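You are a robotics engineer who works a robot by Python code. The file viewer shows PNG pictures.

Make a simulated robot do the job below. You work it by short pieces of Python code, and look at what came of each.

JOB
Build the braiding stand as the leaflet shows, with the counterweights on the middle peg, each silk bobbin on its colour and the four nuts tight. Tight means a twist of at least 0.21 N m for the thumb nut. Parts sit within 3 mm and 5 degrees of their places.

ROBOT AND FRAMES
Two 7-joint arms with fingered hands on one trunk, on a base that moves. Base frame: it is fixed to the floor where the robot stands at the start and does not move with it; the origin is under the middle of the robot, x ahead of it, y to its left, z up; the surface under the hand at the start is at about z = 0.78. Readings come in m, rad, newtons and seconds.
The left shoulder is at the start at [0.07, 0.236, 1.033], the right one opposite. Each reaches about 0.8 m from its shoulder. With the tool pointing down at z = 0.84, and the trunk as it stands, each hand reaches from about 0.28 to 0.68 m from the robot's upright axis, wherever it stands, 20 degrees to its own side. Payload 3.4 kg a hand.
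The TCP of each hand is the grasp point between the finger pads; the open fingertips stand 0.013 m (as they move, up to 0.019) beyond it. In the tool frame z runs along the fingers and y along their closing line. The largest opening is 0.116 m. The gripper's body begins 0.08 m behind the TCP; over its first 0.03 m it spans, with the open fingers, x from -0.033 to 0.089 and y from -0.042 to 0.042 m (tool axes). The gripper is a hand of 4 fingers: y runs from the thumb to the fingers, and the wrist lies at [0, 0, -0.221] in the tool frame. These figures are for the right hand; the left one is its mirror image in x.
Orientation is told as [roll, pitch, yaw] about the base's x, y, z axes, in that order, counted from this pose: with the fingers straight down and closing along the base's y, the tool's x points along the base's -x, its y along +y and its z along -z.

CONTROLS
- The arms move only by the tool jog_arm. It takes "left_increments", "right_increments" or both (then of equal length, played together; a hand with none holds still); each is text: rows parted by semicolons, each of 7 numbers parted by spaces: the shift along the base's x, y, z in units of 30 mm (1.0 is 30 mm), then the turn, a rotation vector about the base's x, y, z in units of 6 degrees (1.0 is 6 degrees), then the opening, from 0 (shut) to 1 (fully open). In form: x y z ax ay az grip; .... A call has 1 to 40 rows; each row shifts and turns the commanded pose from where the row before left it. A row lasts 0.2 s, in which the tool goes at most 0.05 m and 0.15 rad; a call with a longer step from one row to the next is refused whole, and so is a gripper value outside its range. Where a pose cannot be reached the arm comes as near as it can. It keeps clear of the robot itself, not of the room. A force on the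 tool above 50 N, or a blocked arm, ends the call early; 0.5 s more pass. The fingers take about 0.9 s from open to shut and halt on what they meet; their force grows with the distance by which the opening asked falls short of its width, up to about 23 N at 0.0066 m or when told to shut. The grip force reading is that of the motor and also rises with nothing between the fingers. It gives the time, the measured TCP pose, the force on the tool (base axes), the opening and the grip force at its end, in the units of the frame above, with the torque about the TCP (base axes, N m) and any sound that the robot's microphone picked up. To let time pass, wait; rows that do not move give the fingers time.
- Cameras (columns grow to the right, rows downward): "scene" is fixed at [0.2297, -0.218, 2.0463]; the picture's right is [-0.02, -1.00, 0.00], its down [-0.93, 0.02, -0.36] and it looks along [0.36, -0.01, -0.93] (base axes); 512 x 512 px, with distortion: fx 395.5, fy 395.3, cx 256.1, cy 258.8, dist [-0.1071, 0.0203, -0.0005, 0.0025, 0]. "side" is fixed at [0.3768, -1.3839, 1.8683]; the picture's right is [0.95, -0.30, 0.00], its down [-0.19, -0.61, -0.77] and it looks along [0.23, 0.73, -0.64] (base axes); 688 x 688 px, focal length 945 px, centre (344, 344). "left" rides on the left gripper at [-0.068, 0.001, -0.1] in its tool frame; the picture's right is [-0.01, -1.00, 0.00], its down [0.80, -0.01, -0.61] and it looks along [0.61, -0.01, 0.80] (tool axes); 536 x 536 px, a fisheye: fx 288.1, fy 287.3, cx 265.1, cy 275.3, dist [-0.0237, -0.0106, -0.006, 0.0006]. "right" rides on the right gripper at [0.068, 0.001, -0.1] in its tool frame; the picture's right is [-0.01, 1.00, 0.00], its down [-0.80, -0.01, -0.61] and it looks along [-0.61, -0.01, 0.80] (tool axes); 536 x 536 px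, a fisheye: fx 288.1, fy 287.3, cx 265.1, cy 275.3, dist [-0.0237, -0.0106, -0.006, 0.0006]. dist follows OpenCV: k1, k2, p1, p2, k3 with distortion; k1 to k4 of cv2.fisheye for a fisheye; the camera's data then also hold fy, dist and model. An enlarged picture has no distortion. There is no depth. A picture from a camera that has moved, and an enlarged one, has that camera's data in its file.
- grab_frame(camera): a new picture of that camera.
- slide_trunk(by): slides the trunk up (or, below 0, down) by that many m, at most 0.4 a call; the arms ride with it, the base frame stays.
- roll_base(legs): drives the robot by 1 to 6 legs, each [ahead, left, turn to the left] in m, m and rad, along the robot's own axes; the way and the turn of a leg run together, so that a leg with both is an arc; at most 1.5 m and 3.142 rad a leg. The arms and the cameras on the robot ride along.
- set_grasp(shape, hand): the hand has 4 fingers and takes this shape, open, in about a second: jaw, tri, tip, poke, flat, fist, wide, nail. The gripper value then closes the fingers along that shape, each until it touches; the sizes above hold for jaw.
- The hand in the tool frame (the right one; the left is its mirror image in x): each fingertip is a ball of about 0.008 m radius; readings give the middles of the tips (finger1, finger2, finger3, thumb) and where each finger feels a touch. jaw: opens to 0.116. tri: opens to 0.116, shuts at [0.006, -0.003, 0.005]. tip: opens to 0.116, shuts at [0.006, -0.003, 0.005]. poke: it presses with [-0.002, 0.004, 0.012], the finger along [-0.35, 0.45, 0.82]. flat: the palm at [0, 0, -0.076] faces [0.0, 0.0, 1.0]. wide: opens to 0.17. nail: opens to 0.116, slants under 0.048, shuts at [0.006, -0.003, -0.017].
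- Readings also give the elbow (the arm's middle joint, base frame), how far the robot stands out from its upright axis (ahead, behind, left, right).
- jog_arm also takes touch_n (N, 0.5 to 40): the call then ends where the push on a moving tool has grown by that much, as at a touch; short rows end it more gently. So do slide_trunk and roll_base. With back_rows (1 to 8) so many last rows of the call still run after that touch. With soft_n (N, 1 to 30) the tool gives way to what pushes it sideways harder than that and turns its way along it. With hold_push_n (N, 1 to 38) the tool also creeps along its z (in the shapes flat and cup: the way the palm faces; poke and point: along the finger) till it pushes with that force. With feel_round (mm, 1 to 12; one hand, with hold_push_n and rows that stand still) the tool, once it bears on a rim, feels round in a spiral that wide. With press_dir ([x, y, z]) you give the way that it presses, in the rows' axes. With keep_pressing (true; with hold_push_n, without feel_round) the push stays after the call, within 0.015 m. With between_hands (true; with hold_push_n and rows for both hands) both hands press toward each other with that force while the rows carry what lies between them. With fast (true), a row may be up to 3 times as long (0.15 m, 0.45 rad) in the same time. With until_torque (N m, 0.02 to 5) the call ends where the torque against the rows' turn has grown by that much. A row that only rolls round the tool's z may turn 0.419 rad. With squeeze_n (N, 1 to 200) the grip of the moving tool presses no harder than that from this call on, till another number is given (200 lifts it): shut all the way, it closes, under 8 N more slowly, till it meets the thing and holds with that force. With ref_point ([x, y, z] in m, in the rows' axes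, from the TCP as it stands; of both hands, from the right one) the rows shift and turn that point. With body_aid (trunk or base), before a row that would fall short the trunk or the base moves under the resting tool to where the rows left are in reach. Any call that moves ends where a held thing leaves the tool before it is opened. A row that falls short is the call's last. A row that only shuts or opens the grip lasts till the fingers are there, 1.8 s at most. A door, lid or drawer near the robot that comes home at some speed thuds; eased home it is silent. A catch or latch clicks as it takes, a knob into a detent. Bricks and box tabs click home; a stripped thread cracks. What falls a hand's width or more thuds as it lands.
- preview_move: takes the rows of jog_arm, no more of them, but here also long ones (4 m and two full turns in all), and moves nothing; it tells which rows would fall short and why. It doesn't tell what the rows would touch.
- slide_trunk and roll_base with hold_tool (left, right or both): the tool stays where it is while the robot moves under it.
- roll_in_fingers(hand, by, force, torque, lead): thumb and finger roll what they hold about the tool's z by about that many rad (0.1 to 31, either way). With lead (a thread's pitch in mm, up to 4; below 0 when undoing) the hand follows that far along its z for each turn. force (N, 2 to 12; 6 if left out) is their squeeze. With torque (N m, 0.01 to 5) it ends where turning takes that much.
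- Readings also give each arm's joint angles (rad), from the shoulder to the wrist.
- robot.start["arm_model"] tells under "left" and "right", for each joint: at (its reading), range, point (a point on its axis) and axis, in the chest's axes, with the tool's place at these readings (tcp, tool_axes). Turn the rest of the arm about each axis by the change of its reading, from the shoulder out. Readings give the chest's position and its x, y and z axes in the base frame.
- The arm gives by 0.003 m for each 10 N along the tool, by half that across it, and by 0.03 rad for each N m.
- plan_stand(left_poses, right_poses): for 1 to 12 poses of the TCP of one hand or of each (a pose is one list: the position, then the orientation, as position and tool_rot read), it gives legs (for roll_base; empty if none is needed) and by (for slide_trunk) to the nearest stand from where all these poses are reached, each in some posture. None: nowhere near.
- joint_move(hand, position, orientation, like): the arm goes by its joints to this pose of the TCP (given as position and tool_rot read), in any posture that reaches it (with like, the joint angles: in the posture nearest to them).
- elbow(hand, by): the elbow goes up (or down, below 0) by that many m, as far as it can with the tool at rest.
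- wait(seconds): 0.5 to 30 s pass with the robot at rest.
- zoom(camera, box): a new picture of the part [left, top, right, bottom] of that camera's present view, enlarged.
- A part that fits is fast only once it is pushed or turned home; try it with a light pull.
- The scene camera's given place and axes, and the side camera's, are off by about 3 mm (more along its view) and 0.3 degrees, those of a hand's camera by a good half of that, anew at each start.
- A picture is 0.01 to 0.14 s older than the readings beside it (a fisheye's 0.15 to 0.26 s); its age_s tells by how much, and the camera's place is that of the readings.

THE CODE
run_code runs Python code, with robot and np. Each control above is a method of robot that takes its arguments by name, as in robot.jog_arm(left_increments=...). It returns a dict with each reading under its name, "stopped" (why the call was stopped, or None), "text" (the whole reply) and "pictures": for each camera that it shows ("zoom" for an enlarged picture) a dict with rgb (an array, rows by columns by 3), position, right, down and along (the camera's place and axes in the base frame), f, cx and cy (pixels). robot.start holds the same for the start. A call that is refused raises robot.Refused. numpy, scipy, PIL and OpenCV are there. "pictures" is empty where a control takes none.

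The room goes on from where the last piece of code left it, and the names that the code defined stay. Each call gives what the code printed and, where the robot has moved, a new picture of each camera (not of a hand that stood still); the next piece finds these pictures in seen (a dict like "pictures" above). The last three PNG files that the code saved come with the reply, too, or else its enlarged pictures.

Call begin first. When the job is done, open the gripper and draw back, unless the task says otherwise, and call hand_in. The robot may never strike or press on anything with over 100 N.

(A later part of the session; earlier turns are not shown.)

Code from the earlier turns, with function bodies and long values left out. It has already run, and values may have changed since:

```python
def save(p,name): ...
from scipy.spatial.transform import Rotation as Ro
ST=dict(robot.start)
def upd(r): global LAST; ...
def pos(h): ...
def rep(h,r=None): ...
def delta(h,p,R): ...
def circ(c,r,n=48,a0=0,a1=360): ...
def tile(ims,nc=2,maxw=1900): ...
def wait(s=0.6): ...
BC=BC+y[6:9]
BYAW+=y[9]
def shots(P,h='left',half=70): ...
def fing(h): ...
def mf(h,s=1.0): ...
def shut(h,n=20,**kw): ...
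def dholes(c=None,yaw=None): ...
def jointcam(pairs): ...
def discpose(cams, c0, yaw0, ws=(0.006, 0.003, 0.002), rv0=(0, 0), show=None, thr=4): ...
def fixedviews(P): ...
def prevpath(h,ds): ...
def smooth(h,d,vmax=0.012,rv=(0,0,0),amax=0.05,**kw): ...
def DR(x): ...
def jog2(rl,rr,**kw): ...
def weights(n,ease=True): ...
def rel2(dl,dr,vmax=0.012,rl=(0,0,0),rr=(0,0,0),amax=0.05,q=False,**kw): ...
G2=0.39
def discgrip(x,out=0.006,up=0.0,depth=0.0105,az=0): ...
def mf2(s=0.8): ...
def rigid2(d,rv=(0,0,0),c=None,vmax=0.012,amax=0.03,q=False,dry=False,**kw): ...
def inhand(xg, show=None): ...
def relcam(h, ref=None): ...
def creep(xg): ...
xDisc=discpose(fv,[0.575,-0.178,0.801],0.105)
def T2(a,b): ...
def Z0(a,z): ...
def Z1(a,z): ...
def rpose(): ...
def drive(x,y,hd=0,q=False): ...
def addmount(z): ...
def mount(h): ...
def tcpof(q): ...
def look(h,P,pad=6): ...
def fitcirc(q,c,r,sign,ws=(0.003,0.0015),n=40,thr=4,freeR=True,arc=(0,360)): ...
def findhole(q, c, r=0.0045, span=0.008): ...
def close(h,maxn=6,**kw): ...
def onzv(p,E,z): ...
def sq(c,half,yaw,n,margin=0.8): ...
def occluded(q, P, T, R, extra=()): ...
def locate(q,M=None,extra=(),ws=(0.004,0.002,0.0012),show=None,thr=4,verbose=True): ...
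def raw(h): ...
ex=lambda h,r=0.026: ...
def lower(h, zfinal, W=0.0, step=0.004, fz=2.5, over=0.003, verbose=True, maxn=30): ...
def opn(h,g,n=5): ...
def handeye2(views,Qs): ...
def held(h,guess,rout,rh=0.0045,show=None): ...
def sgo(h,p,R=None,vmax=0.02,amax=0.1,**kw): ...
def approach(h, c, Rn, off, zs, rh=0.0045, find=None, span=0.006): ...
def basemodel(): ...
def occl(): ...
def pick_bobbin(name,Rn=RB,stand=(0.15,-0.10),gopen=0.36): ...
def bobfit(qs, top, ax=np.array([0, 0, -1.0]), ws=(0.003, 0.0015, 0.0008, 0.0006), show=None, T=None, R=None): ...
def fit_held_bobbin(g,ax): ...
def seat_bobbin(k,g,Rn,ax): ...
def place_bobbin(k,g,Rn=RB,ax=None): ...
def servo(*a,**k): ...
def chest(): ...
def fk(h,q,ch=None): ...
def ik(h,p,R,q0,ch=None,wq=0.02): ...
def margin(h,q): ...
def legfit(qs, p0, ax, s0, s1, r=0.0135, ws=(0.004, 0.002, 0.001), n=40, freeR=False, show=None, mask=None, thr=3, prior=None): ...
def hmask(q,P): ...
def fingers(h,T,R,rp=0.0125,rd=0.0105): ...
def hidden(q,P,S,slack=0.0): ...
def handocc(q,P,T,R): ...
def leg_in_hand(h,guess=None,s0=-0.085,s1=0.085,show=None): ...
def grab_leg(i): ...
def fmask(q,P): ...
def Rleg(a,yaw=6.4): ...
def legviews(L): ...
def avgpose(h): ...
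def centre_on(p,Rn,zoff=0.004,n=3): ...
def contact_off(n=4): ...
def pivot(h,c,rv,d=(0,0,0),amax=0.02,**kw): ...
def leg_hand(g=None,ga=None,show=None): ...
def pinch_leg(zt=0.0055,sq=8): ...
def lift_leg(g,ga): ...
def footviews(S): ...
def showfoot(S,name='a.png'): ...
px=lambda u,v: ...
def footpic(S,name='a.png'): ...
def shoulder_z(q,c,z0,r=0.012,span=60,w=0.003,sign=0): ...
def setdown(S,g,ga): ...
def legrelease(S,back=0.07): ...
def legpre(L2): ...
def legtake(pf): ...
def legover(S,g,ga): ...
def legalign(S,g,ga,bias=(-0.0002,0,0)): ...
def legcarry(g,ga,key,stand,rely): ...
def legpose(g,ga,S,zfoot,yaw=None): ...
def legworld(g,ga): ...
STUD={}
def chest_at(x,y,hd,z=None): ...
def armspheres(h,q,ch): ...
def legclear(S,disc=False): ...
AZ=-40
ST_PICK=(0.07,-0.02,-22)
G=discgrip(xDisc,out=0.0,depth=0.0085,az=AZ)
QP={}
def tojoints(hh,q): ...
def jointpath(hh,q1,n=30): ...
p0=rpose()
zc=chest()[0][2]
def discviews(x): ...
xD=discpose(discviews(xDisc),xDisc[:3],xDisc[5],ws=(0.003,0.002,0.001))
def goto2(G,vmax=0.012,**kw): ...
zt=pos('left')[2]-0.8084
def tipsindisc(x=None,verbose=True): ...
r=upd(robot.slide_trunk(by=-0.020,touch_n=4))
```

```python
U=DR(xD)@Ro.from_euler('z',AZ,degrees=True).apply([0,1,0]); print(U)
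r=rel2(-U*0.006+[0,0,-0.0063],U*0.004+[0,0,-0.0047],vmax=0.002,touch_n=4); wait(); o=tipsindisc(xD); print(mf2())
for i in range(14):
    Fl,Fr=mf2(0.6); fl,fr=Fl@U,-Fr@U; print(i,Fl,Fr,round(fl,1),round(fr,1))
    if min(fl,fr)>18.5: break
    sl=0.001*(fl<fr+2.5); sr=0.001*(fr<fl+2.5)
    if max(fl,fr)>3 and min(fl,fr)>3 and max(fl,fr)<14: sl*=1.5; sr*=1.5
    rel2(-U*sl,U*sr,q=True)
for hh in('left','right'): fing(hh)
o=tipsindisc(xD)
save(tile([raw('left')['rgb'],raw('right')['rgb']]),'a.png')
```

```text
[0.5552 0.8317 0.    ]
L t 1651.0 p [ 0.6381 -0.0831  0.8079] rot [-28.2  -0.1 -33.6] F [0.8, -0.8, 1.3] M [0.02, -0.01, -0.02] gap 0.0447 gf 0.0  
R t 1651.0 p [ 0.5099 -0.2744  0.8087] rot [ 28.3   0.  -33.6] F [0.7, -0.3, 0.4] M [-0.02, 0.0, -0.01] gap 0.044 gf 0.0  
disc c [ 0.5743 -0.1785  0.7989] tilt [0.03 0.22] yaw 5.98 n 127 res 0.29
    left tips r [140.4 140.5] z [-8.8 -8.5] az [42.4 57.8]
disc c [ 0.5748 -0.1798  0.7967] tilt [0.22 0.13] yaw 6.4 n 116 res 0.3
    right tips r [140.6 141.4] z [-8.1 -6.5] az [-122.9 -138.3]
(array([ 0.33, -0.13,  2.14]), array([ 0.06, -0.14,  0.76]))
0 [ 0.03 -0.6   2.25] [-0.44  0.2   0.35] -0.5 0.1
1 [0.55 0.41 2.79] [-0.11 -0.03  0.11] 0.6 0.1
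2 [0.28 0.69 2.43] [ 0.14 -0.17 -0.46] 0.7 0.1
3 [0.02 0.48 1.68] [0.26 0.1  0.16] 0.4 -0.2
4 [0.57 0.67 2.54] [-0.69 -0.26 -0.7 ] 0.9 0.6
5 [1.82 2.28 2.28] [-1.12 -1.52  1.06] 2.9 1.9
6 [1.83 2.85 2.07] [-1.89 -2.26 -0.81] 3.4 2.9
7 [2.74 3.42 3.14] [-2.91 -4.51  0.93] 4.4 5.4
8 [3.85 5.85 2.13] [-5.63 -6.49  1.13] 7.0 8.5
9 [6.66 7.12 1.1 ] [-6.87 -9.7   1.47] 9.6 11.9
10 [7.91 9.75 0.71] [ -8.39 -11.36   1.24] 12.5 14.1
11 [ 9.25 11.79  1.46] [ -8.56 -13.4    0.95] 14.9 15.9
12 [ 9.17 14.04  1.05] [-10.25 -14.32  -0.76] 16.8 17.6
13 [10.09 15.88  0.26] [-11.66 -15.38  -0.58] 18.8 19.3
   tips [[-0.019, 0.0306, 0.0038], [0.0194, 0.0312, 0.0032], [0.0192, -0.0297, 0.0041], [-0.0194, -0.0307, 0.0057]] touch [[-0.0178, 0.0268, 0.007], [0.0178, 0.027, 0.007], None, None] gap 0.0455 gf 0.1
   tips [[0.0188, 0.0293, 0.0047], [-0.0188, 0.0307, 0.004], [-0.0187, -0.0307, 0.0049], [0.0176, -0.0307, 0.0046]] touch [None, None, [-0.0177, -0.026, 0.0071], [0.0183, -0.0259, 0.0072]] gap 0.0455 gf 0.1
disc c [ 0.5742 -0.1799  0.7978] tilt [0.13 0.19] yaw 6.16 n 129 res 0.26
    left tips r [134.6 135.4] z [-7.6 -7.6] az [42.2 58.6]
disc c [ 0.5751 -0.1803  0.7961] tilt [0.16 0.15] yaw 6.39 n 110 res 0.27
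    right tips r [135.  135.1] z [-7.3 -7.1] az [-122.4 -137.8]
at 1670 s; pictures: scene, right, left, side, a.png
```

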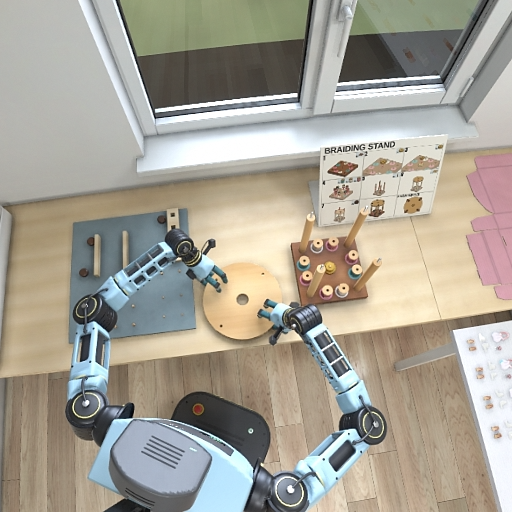

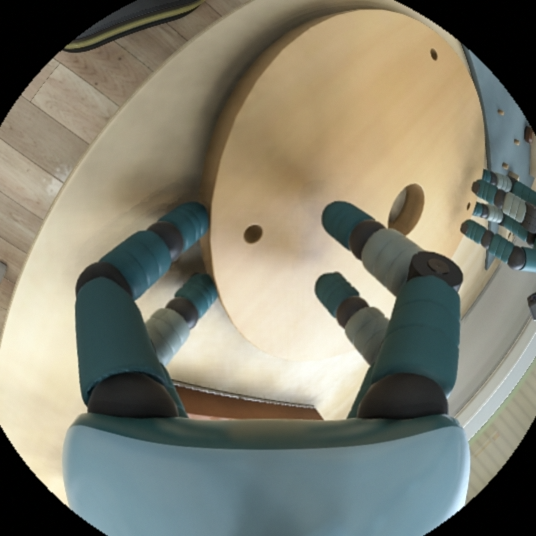

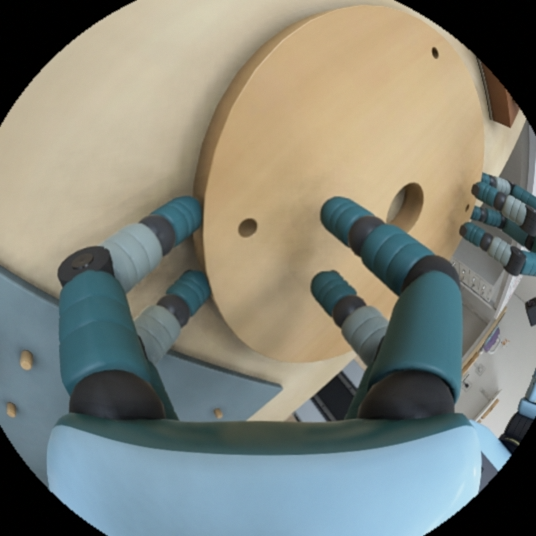

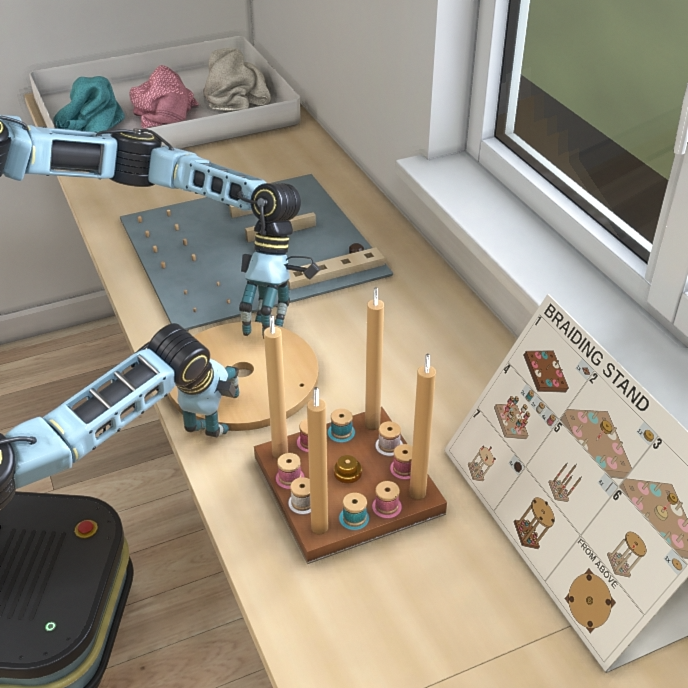

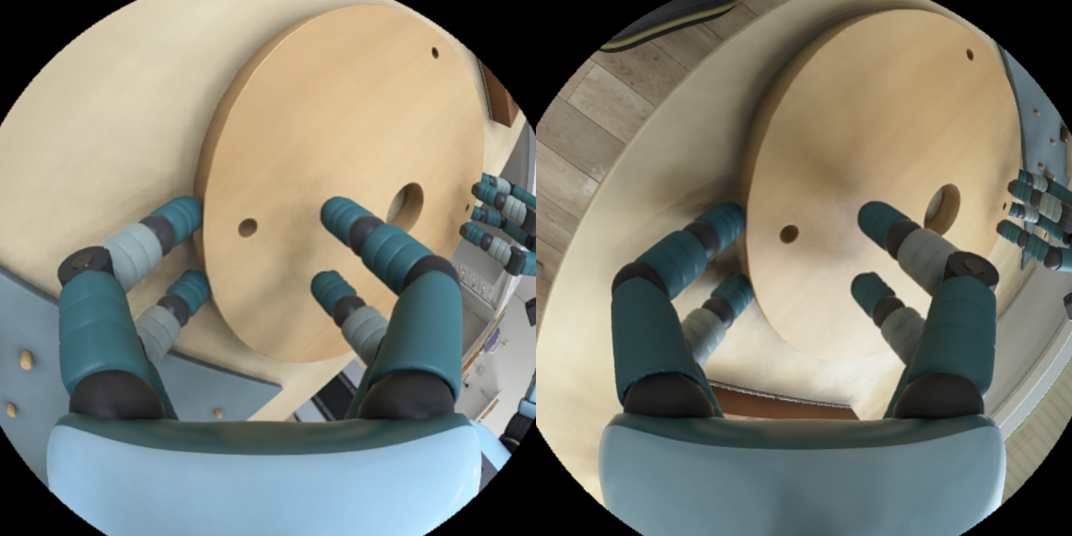

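```python
rel2(-U*0.0008,U*0.0008,q=True); print(mf2())
r=upd(robot.slide_trunk(by=0.015)); print(r['stopped'],mf2())
x1=xD.copy(); x1[2]+=0.013
o=tipsindisc(x1); print(mf2(10)); o=tipsindisc(x1)
x1=discpose(discviews(x1),x1[:3],x1[5],ws=(0.004,0.002,0.001),show='a.png')
print(ST['trunk travel left (down, up)'])
```

```text
(array([11.22, 17.38,  1.59]), array([-12.06, -17.67,   1.18]))
None (array([12.33, 18.46, -3.03]), array([-12.22, -18.93,  -2.71]))
disc c [ 0.5743 -0.1791  0.8112] tilt [0.18 0.29] yaw 6.3 n 131 res 0.29
    left tips r [134.8 134.2] z [-7.6 -7.8] az [42.1 58.5]
disc c [ 0.5752 -0.1793  0.8081] tilt [0.42 0.06] yaw 6.57 n 127 res 0.26
    right tips r [135.  135.9] z [-7.1 -5.3] az [-122.3 -138.8]
(array([13.17, 19.51, -3.  ]), array([-13.14, -19.53,  -2.98]))
disc c [ 0.5745 -0.1789  0.8116] tilt [0.14 0.33] yaw 6.26 n 130 res 0.24
    left tips r [134.8 134.1] z [-8.  -8.1] az [42.2 58.6]
disc c [ 0.5755 -0.179   0.8084] tilt [0.39 0.22] yaw 6.64 n 120 res 0.28
    right tips r [135.7 135.5] z [-7.6 -7. ] az [-122.4 -138.1]
disc c [ 0.5752 -0.1798  0.8112] tilt [0.17 0.32] yaw 6.41 n 249 res 0.28
[-0.619, 0.321]
at 1683 s; pictures: scene, right, left, side, a.png
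```

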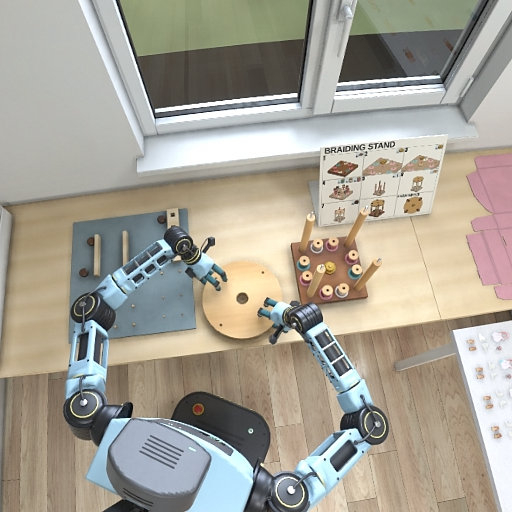

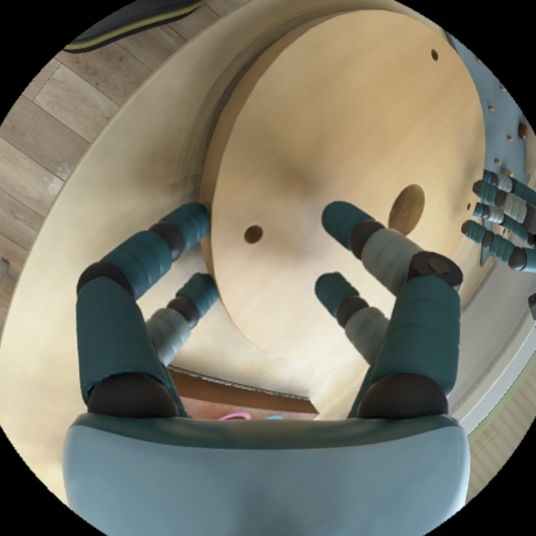

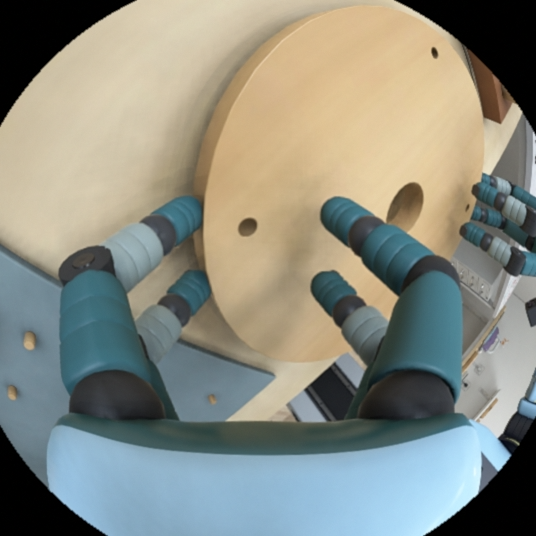

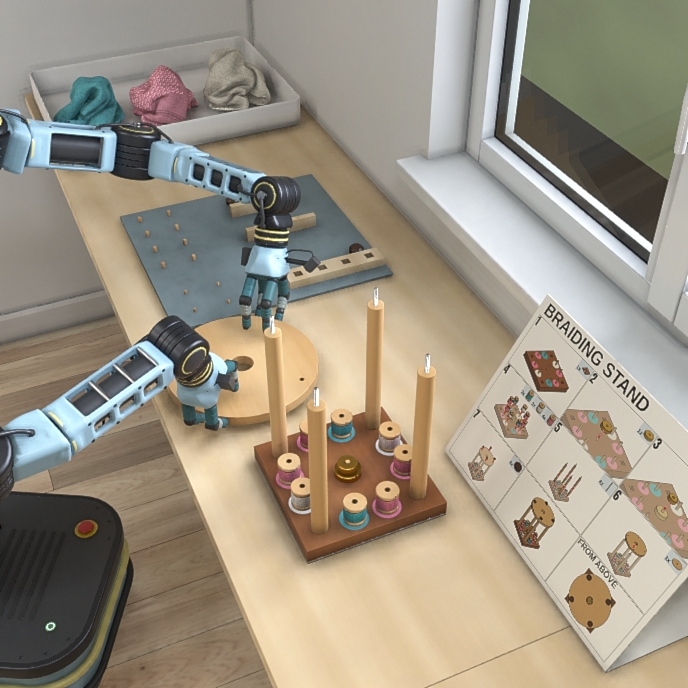

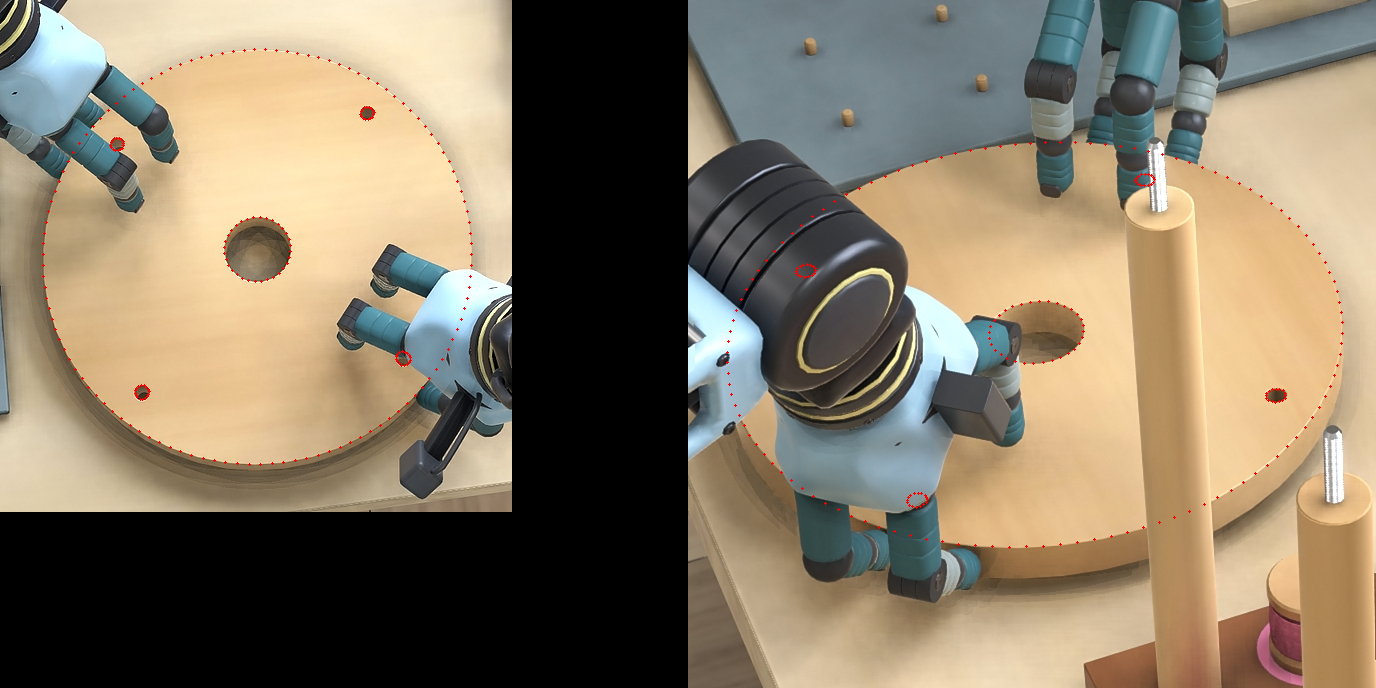

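```python
def discnow(x,P0):
    x=x.copy(); x[:3]+=(pos('left')+pos('right'))/2-P0; return x
P0=(pos('left')+pos('right'))/2
r=upd(robot.slide_trunk(by=0.05)); print(r['stopped'],mf2())
r=upd(robot.slide_trunk(by=0.26)); print(r['stopped'],mf2(),ST['trunk travel left (down, up)'])
x2=discnow(x1,P0); o=tipsindisc(x2)
x2=discpose(discviews(x2),x2[:3],x2[5],rv0=x2[3:5],ws=(0.006,0.003,0.0015,0.001),show='a.png'); P0=(pos('left')+pos('right'))/2
```

```text
None (array([12.85, 19.49, -2.81]), array([-12.84, -19.61,  -2.93]))
None (array([12.57, 19.77, -3.08]), array([-12.7 , -19.82,  -3.14])) [-0.929, 0.011]
disc c [ 0.5753 -0.1788  1.1206] tilt [0.55 0.44] yaw 6.19 n 123 res 0.21
    left tips r [134.  134.9] z [-8.4 -8.8] az [42.3 58.5]
disc c [ 0.5767 -0.18    1.1197] tilt [0.5  0.33] yaw 6.48 n 132 res 0.27
    right tips r [135.1 135.2] z [-7.6 -7.1] az [-122.2 -138.4]
disc c [ 0.5762 -0.1801  1.1211] tilt [0.39 0.29] yaw 6.38 n 244 res 0.3
at 1689 s; pictures: scene, right, left, side, a.png
```

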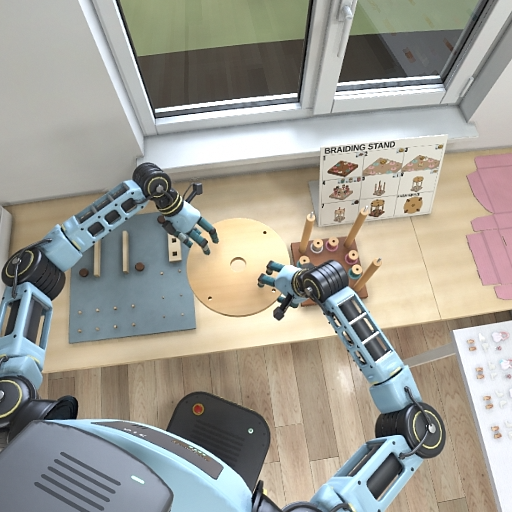

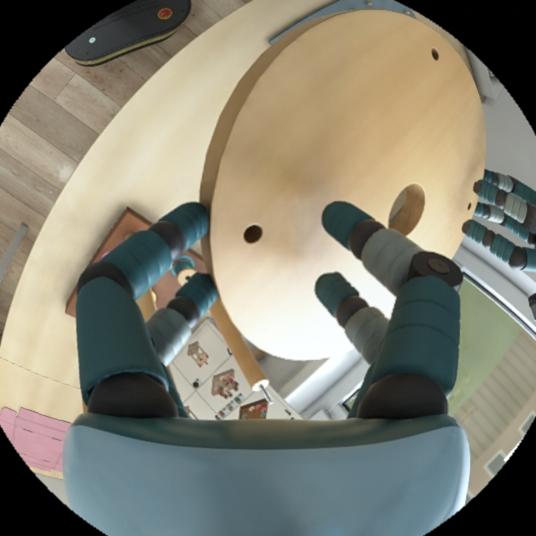

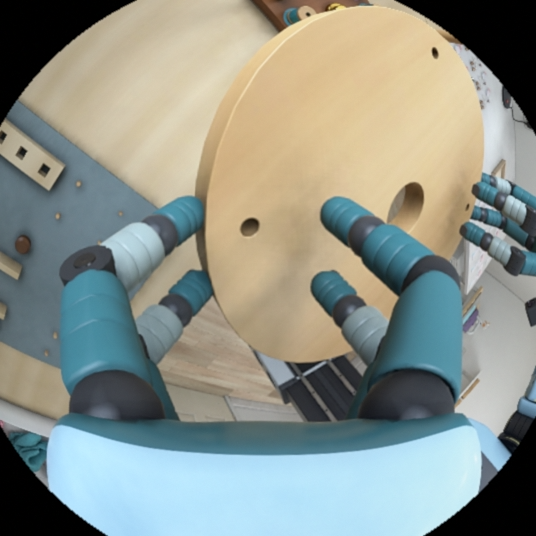

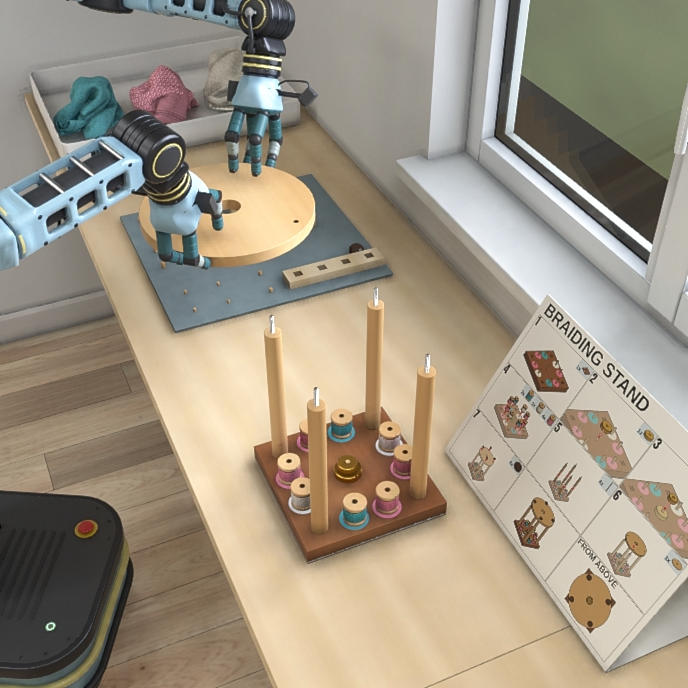

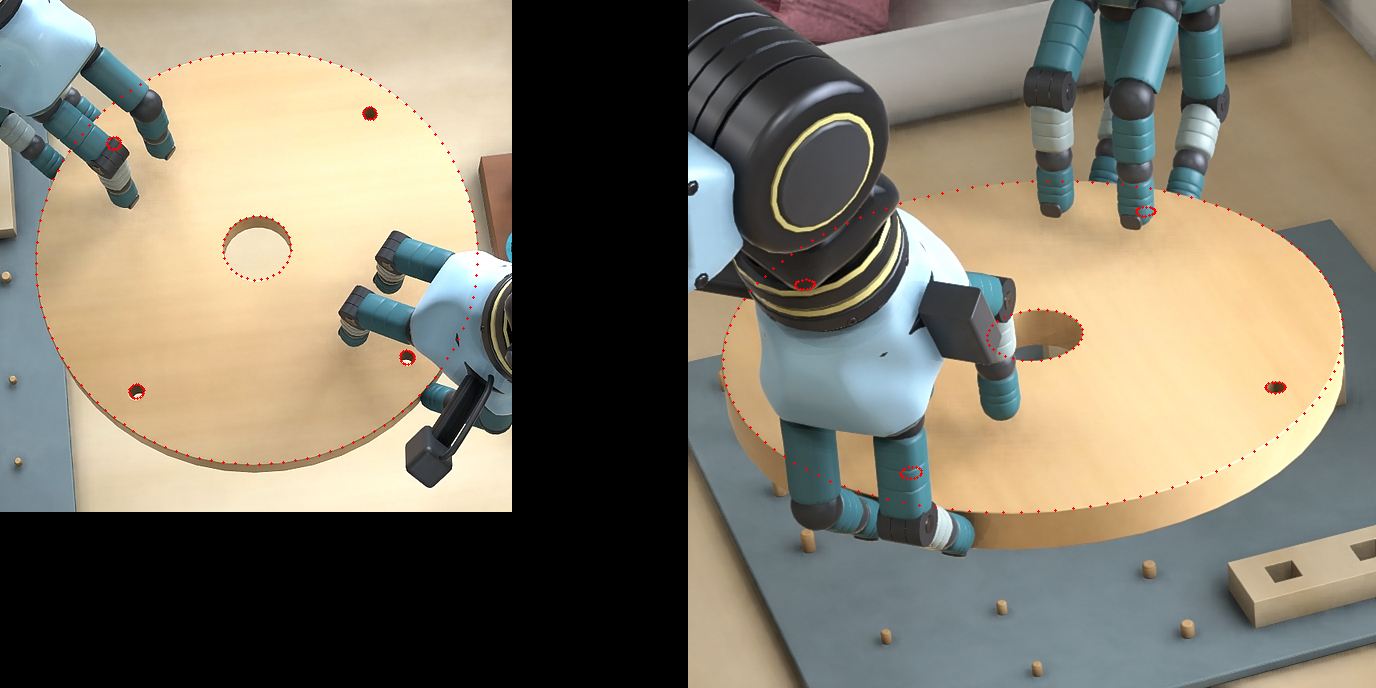

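```python
SC=np.mean(list(STUD.values()),0); print(SC)
rp=rpose(); d=SC-x2[:3]
drive(rp[0]+d[0]*0.9,rp[1]+d[1]*0.9,np.degrees(rp[2])); print(mf2(0.5))
x3=discnow(x2,P0); x3[5]+=rpose()[2]-rp[2]
x3=discpose(discviews(x3),x3[:3],x3[5],rv0=x3[3:5],ws=(0.006,0.003,0.0015,0.001)); P0=(pos('left')+pos('right'))/2
rp=rpose(); d=SC-x3[:3]
drive(rp[0]+d[0],rp[1]+d[1],np.degrees(rp[2]+BYAW-x3[5])*0+np.degrees(rp[2])); print(mf2(1.0))
x3=discnow(x3,P0); x3[5]+=rpose()[2]-rp[2]
x3=discpose(discviews(x3),x3[:3],x3[5],rv0=x3[3:5],ws=(0.006,0.003,0.0015,0.001),show='a.png'); P0=(pos('left')+pos('right'))/2
o=tipsindisc(x3); print((SC-x3[:3])*1e3,np.degrees(BYAW-x3[5]))
```

```text
[ 0.6715 -0.4691  1.078 ]
robot [ 0.1405 -0.2904 -0.389 ] 
(array([13.29, 19.83, -2.94]), array([-13.29, -19.8 ,  -2.58]))
disc c [ 0.6553 -0.4469  1.1211] tilt [0.05 0.  ] yaw 6.23 n 234 res 0.35
robot [ 0.1599 -0.3107 -0.392 ] 
(array([13.02, 19.52, -2.99]), array([-12.67, -19.6 ,  -3.1 ]))
disc c [ 0.6725 -0.4693  1.1206] tilt [0.14 0.22] yaw 6.36 n 237 res 0.31
disc c [ 0.6729 -0.4682  1.1225] tilt [0.44 0.65] yaw 6.01 n 136 res 0.28
    left tips r [134.2 134.2] z [-8.7 -8.3] az [42.3 58.2]
disc c [ 0.6712 -0.4681  1.1195] tilt [0.64 0.77] yaw 6.39 n 132 res 0.26
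    right tips r [135.5 134.7] z [-7.3 -7.3] az [-122.4 -137.8]
[ -0.9364   0.1753 -42.6161] -0.1507086620522209
at 1696 s; pictures: scene, right, left, side, a.png
```

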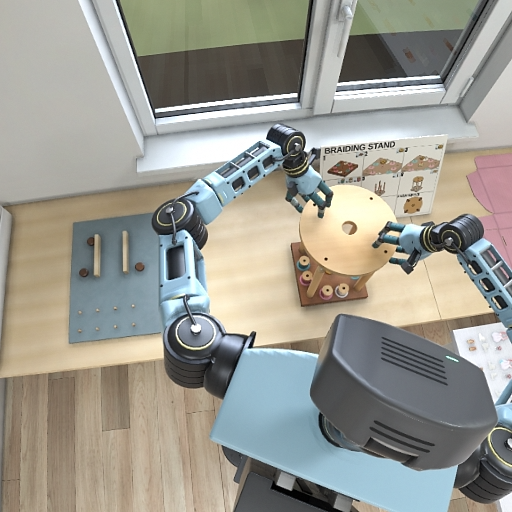

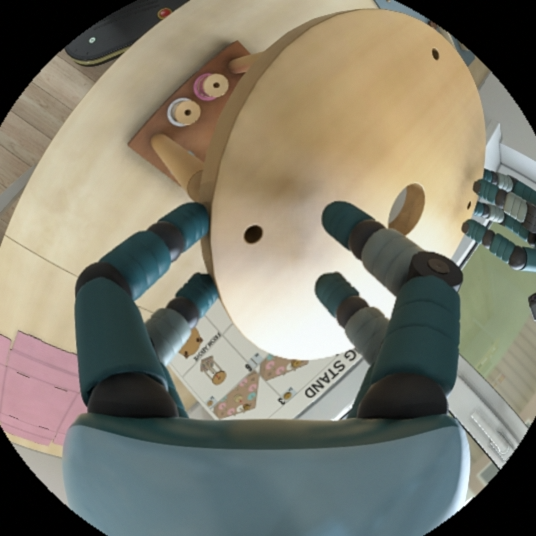

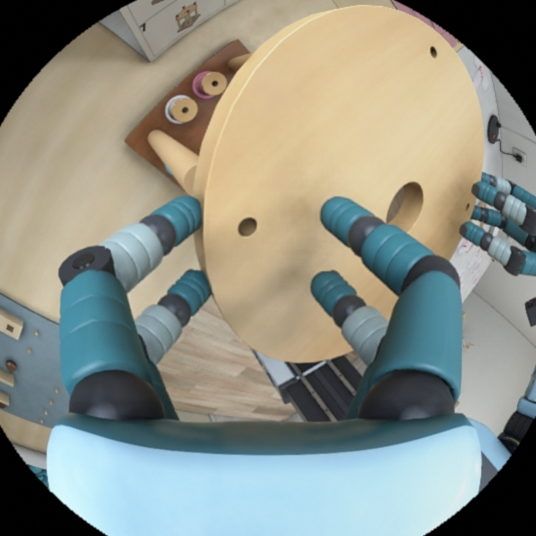

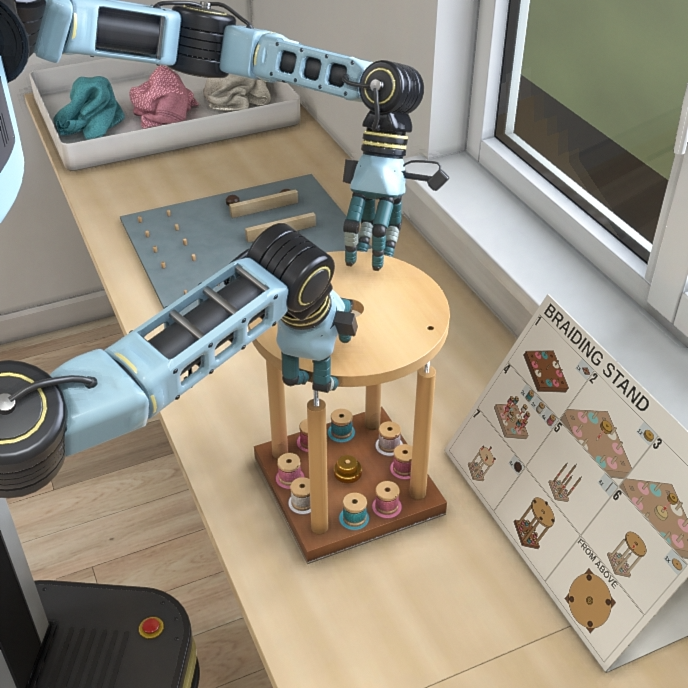

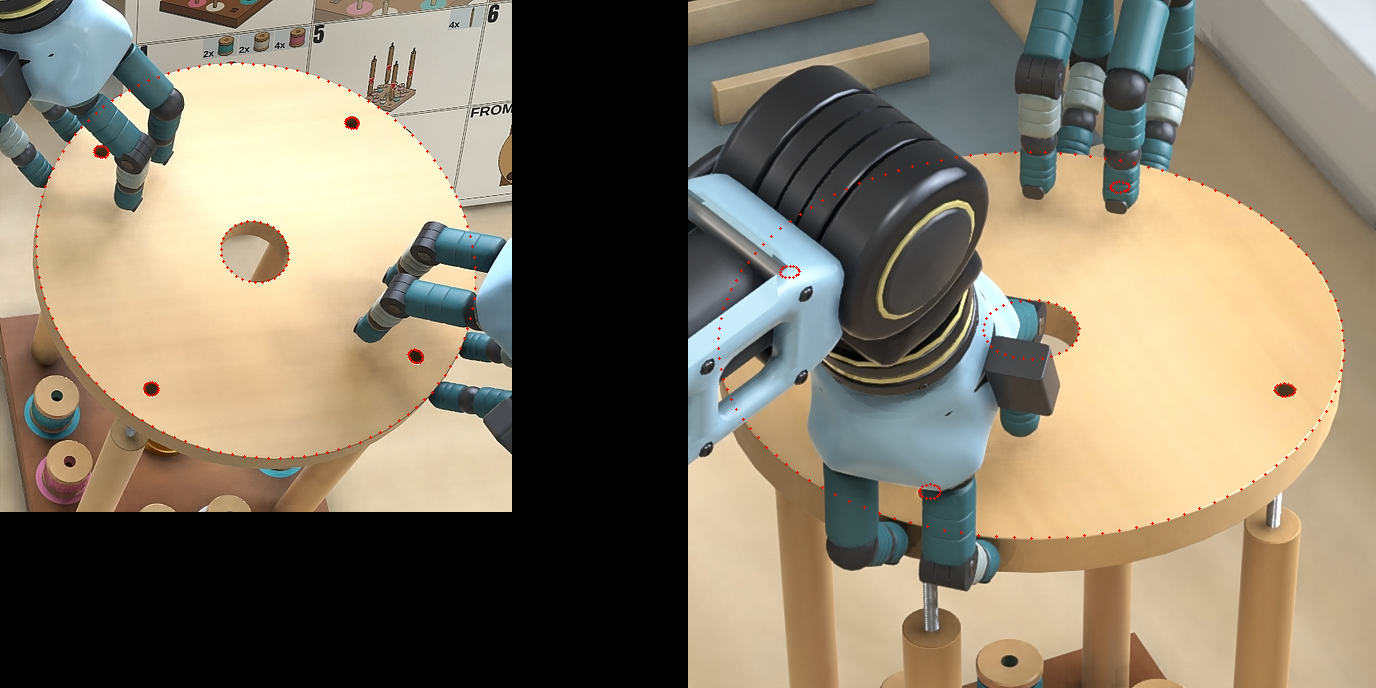

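```python
def discmeas(show=None):
    global x3,P0
    wait(0.7); x3=discnow(x3,P0); P0=(pos('left')+pos('right'))/2
    x3=discpose(discviews(x3),x3[:3],x3[5],rv0=x3[3:5],ws=(0.004,0.002,0.001),show=show)
    R=DR(x3); H=[x3[:3]+R@(hh+[0,0,-0.018]) for hh in dholes(np.zeros(3),0)]
    E=np.array([STUD[k]-hh for k,hh in zip(('sFL','sNL','sNR','sFR'),H)]); E[:,2]-=0.001
    print('   stud - hole (mm)',(E*1e3).round(1).tolist()); return E,np.array(H)
def discfix(E,H):
    c=H.mean(0); r=(H-c)[:,:2]; t=E[:,:2].mean(0); yaw=np.sum(r[:,0]*E[:,1]-r[:,1]*E[:,0])/np.sum(r**2); return t,np.degrees(yaw)
r=upd(robot.slide_trunk(by=-0.021)); print(r['stopped'],mf2(0.5))
for k in range(5):
    E,H=discmeas('a.png'); t,yw=discfix(E,H); print('   fix',t*1e3,yw)
    if np.linalg.norm(t)<0.0005 and abs(yw)<0.25: break
    rigid2([t[0]*0.8,t[1]*0.8,0],rv=[0,0,yw*0.8],c=x3[:3],q=True)
print(mf2(0.5))
```

```text
None (array([13.21, 19.47, -2.81]), array([-12.8 , -19.68,  -3.  ]))
disc c [ 0.6721 -0.4694  1.0998] tilt [0.06 0.09] yaw 6.37 n 228 res 0.33
   stud - hole (mm) [[-0.4, -0.1, -4.8], [-0.2, 1.2, -5.0], [-0.6, 0.1, -4.8], [-0.8, 0.0, -4.6]]
   fix [-0.5141  0.3024] -0.19653448281278366
disc c [ 0.6718 -0.4688  1.0997] tilt [0.05 0.2 ] yaw 6.03 n 232 res 0.32
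   stud - hole (mm) [[-0.6, -0.2, -4.5], [-0.3, 0.1, -5.1], [0.2, -0.9, -4.9], [-0.1, -0.0, -4.3]]
   fix [-0.2067 -0.2478] 0.14593293774138125
(array([13.38, 19.13, -2.52]), array([-13.08, -19.38,  -3.4 ]))
at 1700 s; pictures: scene, right, left, side, a.png
```

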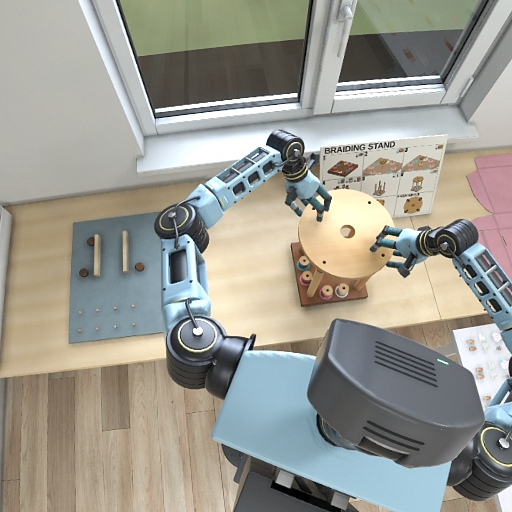

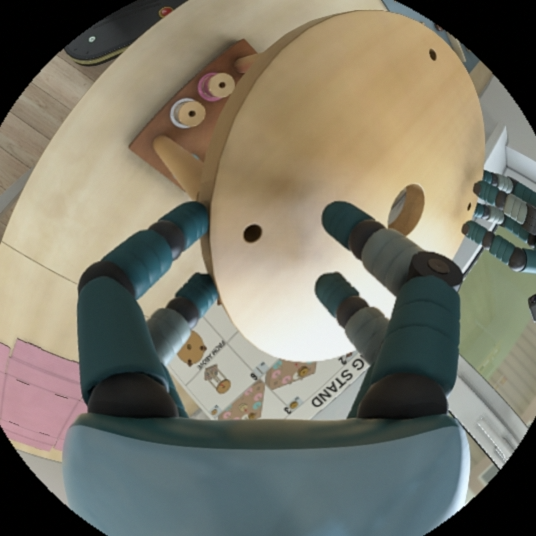

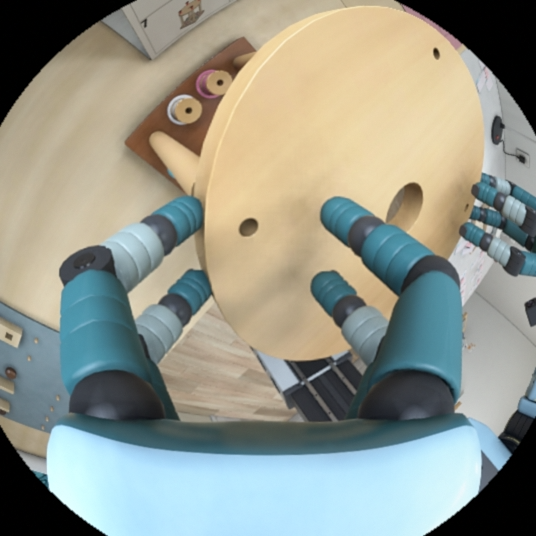

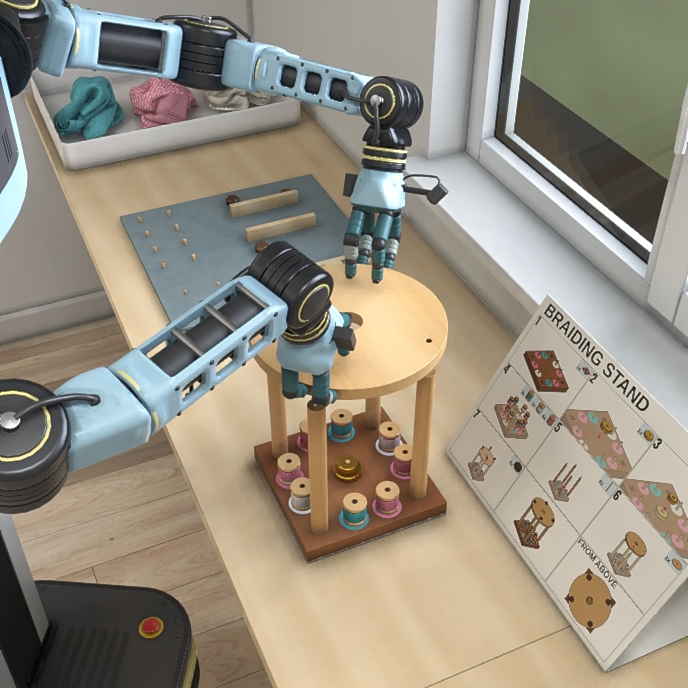

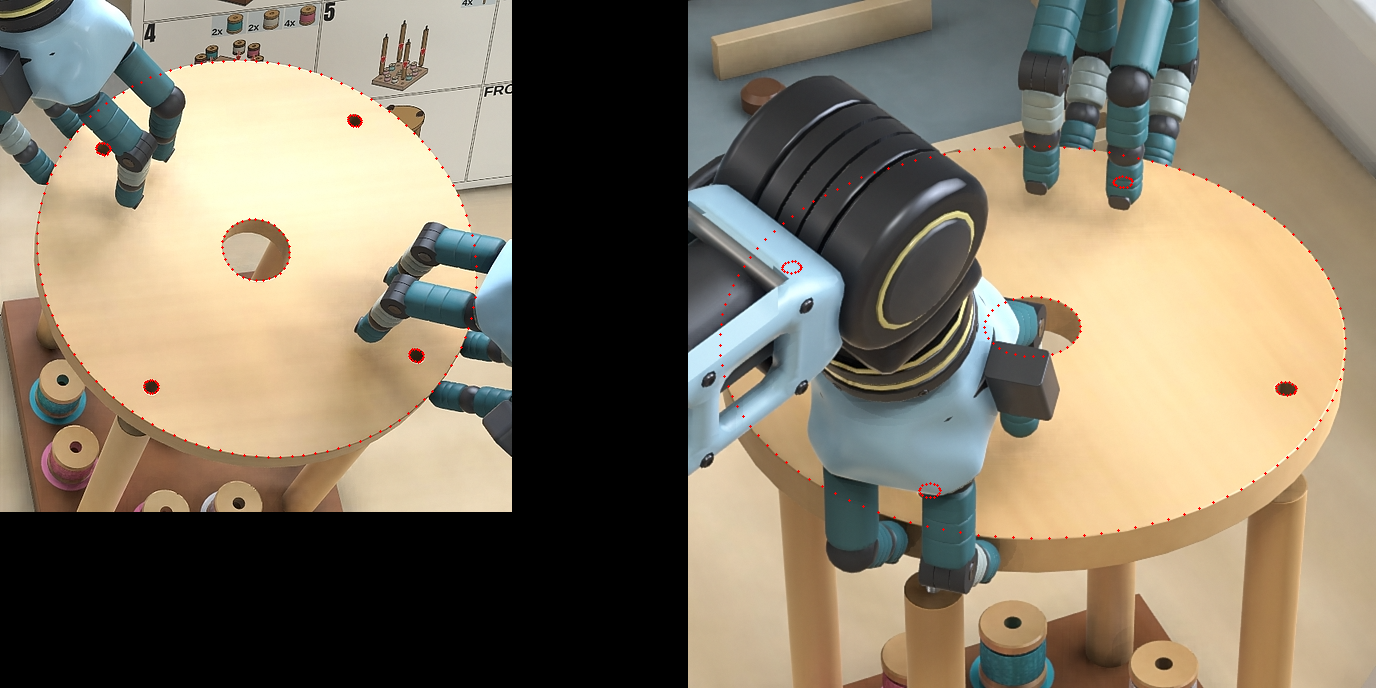

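```python
z0=chest()[0][2]; tot=0
for dz in[0.003,0.002,0.002,0.003,0.005,0.005,0.005,0.005,0.002,0.0015,0.001,0.001,0.001,0.001,0.001]:
    r=upd(robot.slide_trunk(by=-dz,touch_n=4)); tot+=dz; Fl,Fr=mf2(0.6); print(round(tot*1e3,1),round((z0-chest()[0][2])*1e3,1),(Fl+Fr).round(1),Fl[2],Fr[2],r['stopped'] or '')
    if r['stopped'] or (Fl+Fr)[2]>(-3.8 if tot<0.031 else -0.8): break
E,H=discmeas('a.png')
```

```text
3.0 2.1 [ 0.2  0.5 -5.8] -2.83 -2.96 
5.0 5.8 [ 0.  -0.4 -6.3] -2.89 -3.39 
7.0 5.8 [ 0.3  0.  -6.1] -2.83 -3.24 
10.0 11.1 [ 0.2  0.1 -6. ] -3.1 -2.93 
15.0 16.2 [-0.1  0.4 -6.5] -3.37 -3.12 
20.0 18.4 [-0.1  0.3 -5.9] -3.03 -2.9 
25.0 26.4 [ 0.4  0.1 -6.1] -3.12 -3.0 
30.0 30.7 [ 0.3  0.1 -5.8] -2.94 -2.81 
32.0 30.7 [-0.5  0.  -5.9] -2.78 -3.13 
33.5 33.8 [-0.  -0.1 -5.5] -2.47 -3.03 
34.5 33.8 [-0.2 -0.6 -3.9] -2.76 -1.17 
35.5 34.1 [-0.3  0.2 -2.3] -1.98 -0.36 
36.5 34.0 [1.1 0.4 2.8] 1.06 1.77 
disc c [ 0.6713 -0.4684  1.0658] tilt [-0.03  0.07] yaw 5.86 n 225 res 0.36
   stud - hole (mm) [[-0.4, -0.4, 29.4], [-0.0, -0.6, 29.2], [0.9, -1.5, 29.1], [0.6, -0.2, 29.3]]
at 1722 s; pictures: scene, right, left, side, a.png
```

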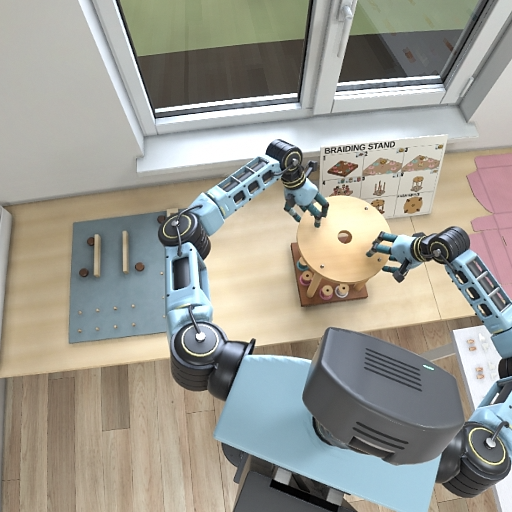

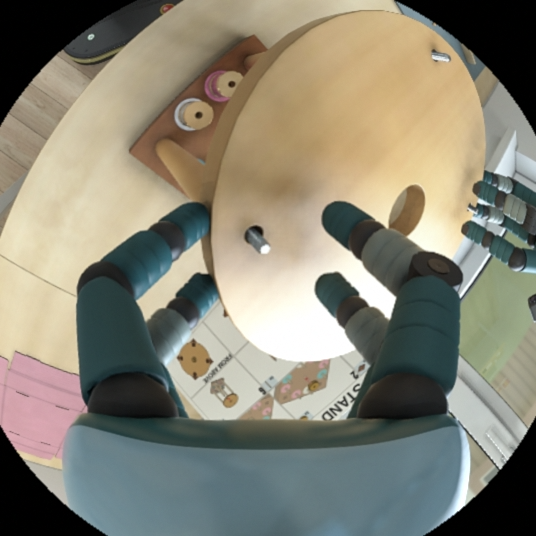

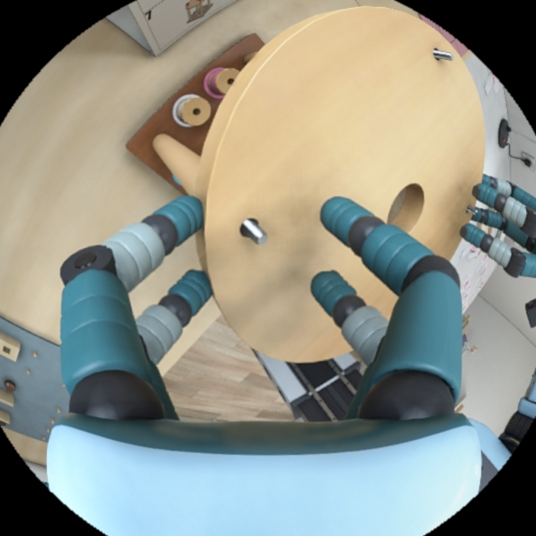

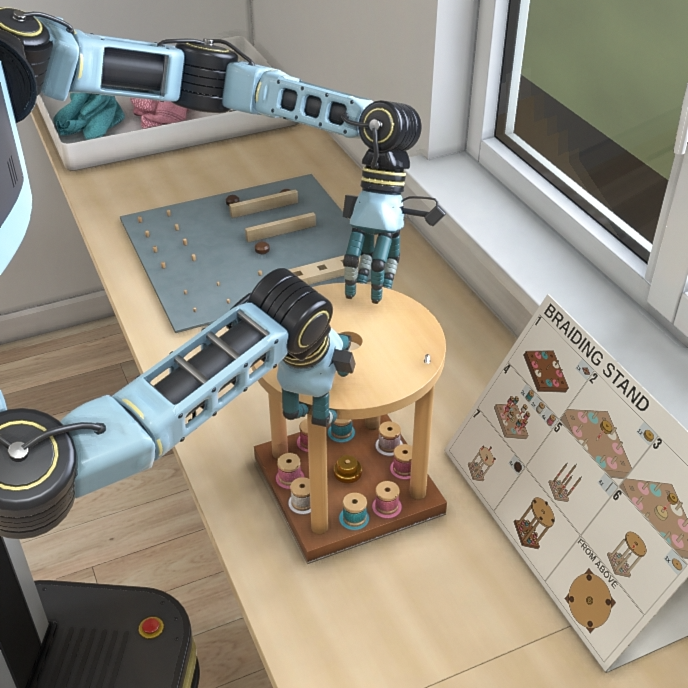

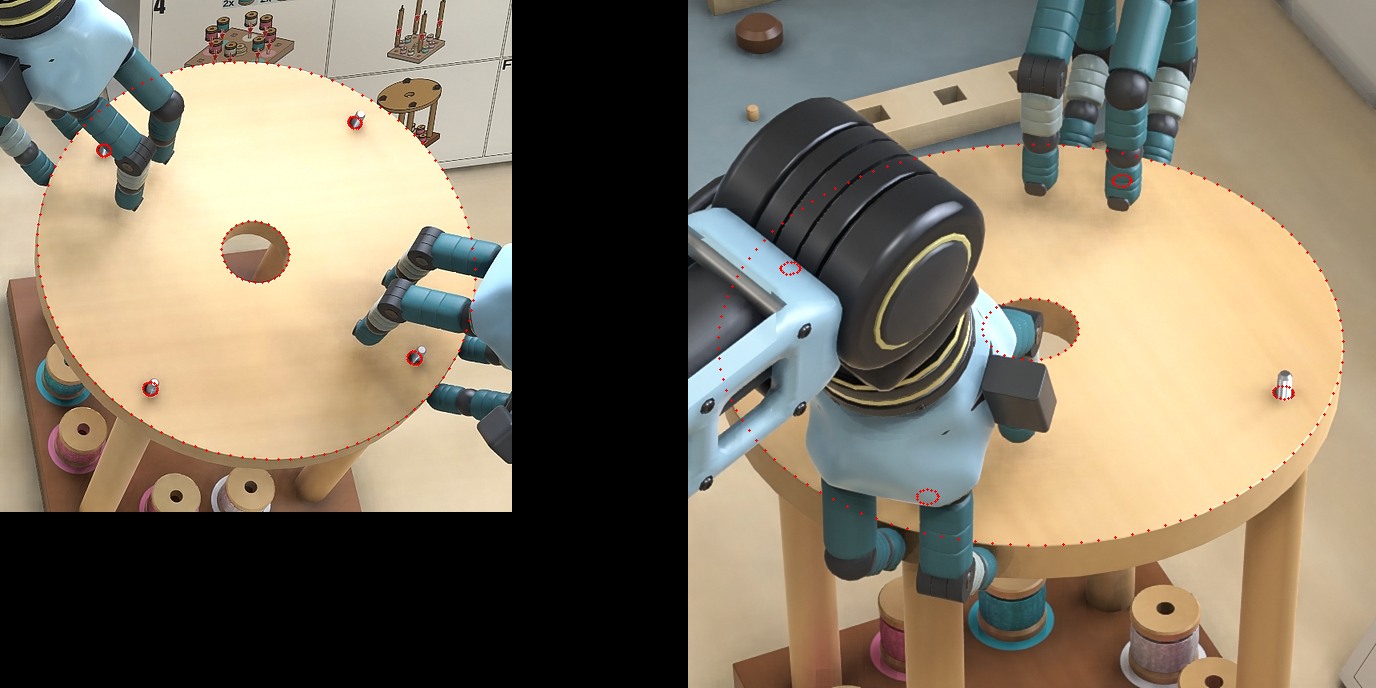

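```python
U=pos('left')-pos('right'); U[2]=0; U/=np.linalg.norm(U)
for i in range(6):
    rel2(U*0.003,-U*0.003,vmax=0.001,q=True); Fl,Fr=mf2(0.5); print(Fl,Fr)
rel2(U*0.008,-U*0.008,vmax=0.004,q=True)
r=upd(robot.slide_trunk(by=0.055,touch_n=4)); print(r['stopped'])
wait(1.0)
xD=discpose(discviews(x3),x3[:3],x3[5],rv0=x3[3:5],ws=(0.004,0.002,0.001),show='a.png'); print((xD[:3]-BC)*1e3,np.degrees(xD[5]-BYAW))
```

```text
[ 9.69 15.35 -0.81] [ -9.57 -15.19   1.09]
[ 6.71 10.67 -1.01] [ -6.66 -10.39   0.35]
[ 2.95  5.02 -0.99] [-2.24 -5.21  0.4 ]
[0.82 1.42 0.27] [-0.43 -0.9   0.11]
[-0.1   0.28 -0.34] [0.04 0.34 0.15]
[0.03 0.18 0.04] [ 0.17 -0.13  0.07]
None
disc c [ 0.6713 -0.4682  1.0658] tilt [0.02 0.05] yaw 5.96 n 245 res 0.36
[  0.2494   0.8664 257.4332] -0.24816179804432145
at 1738 s; pictures: scene, right, left, side, a.png
```

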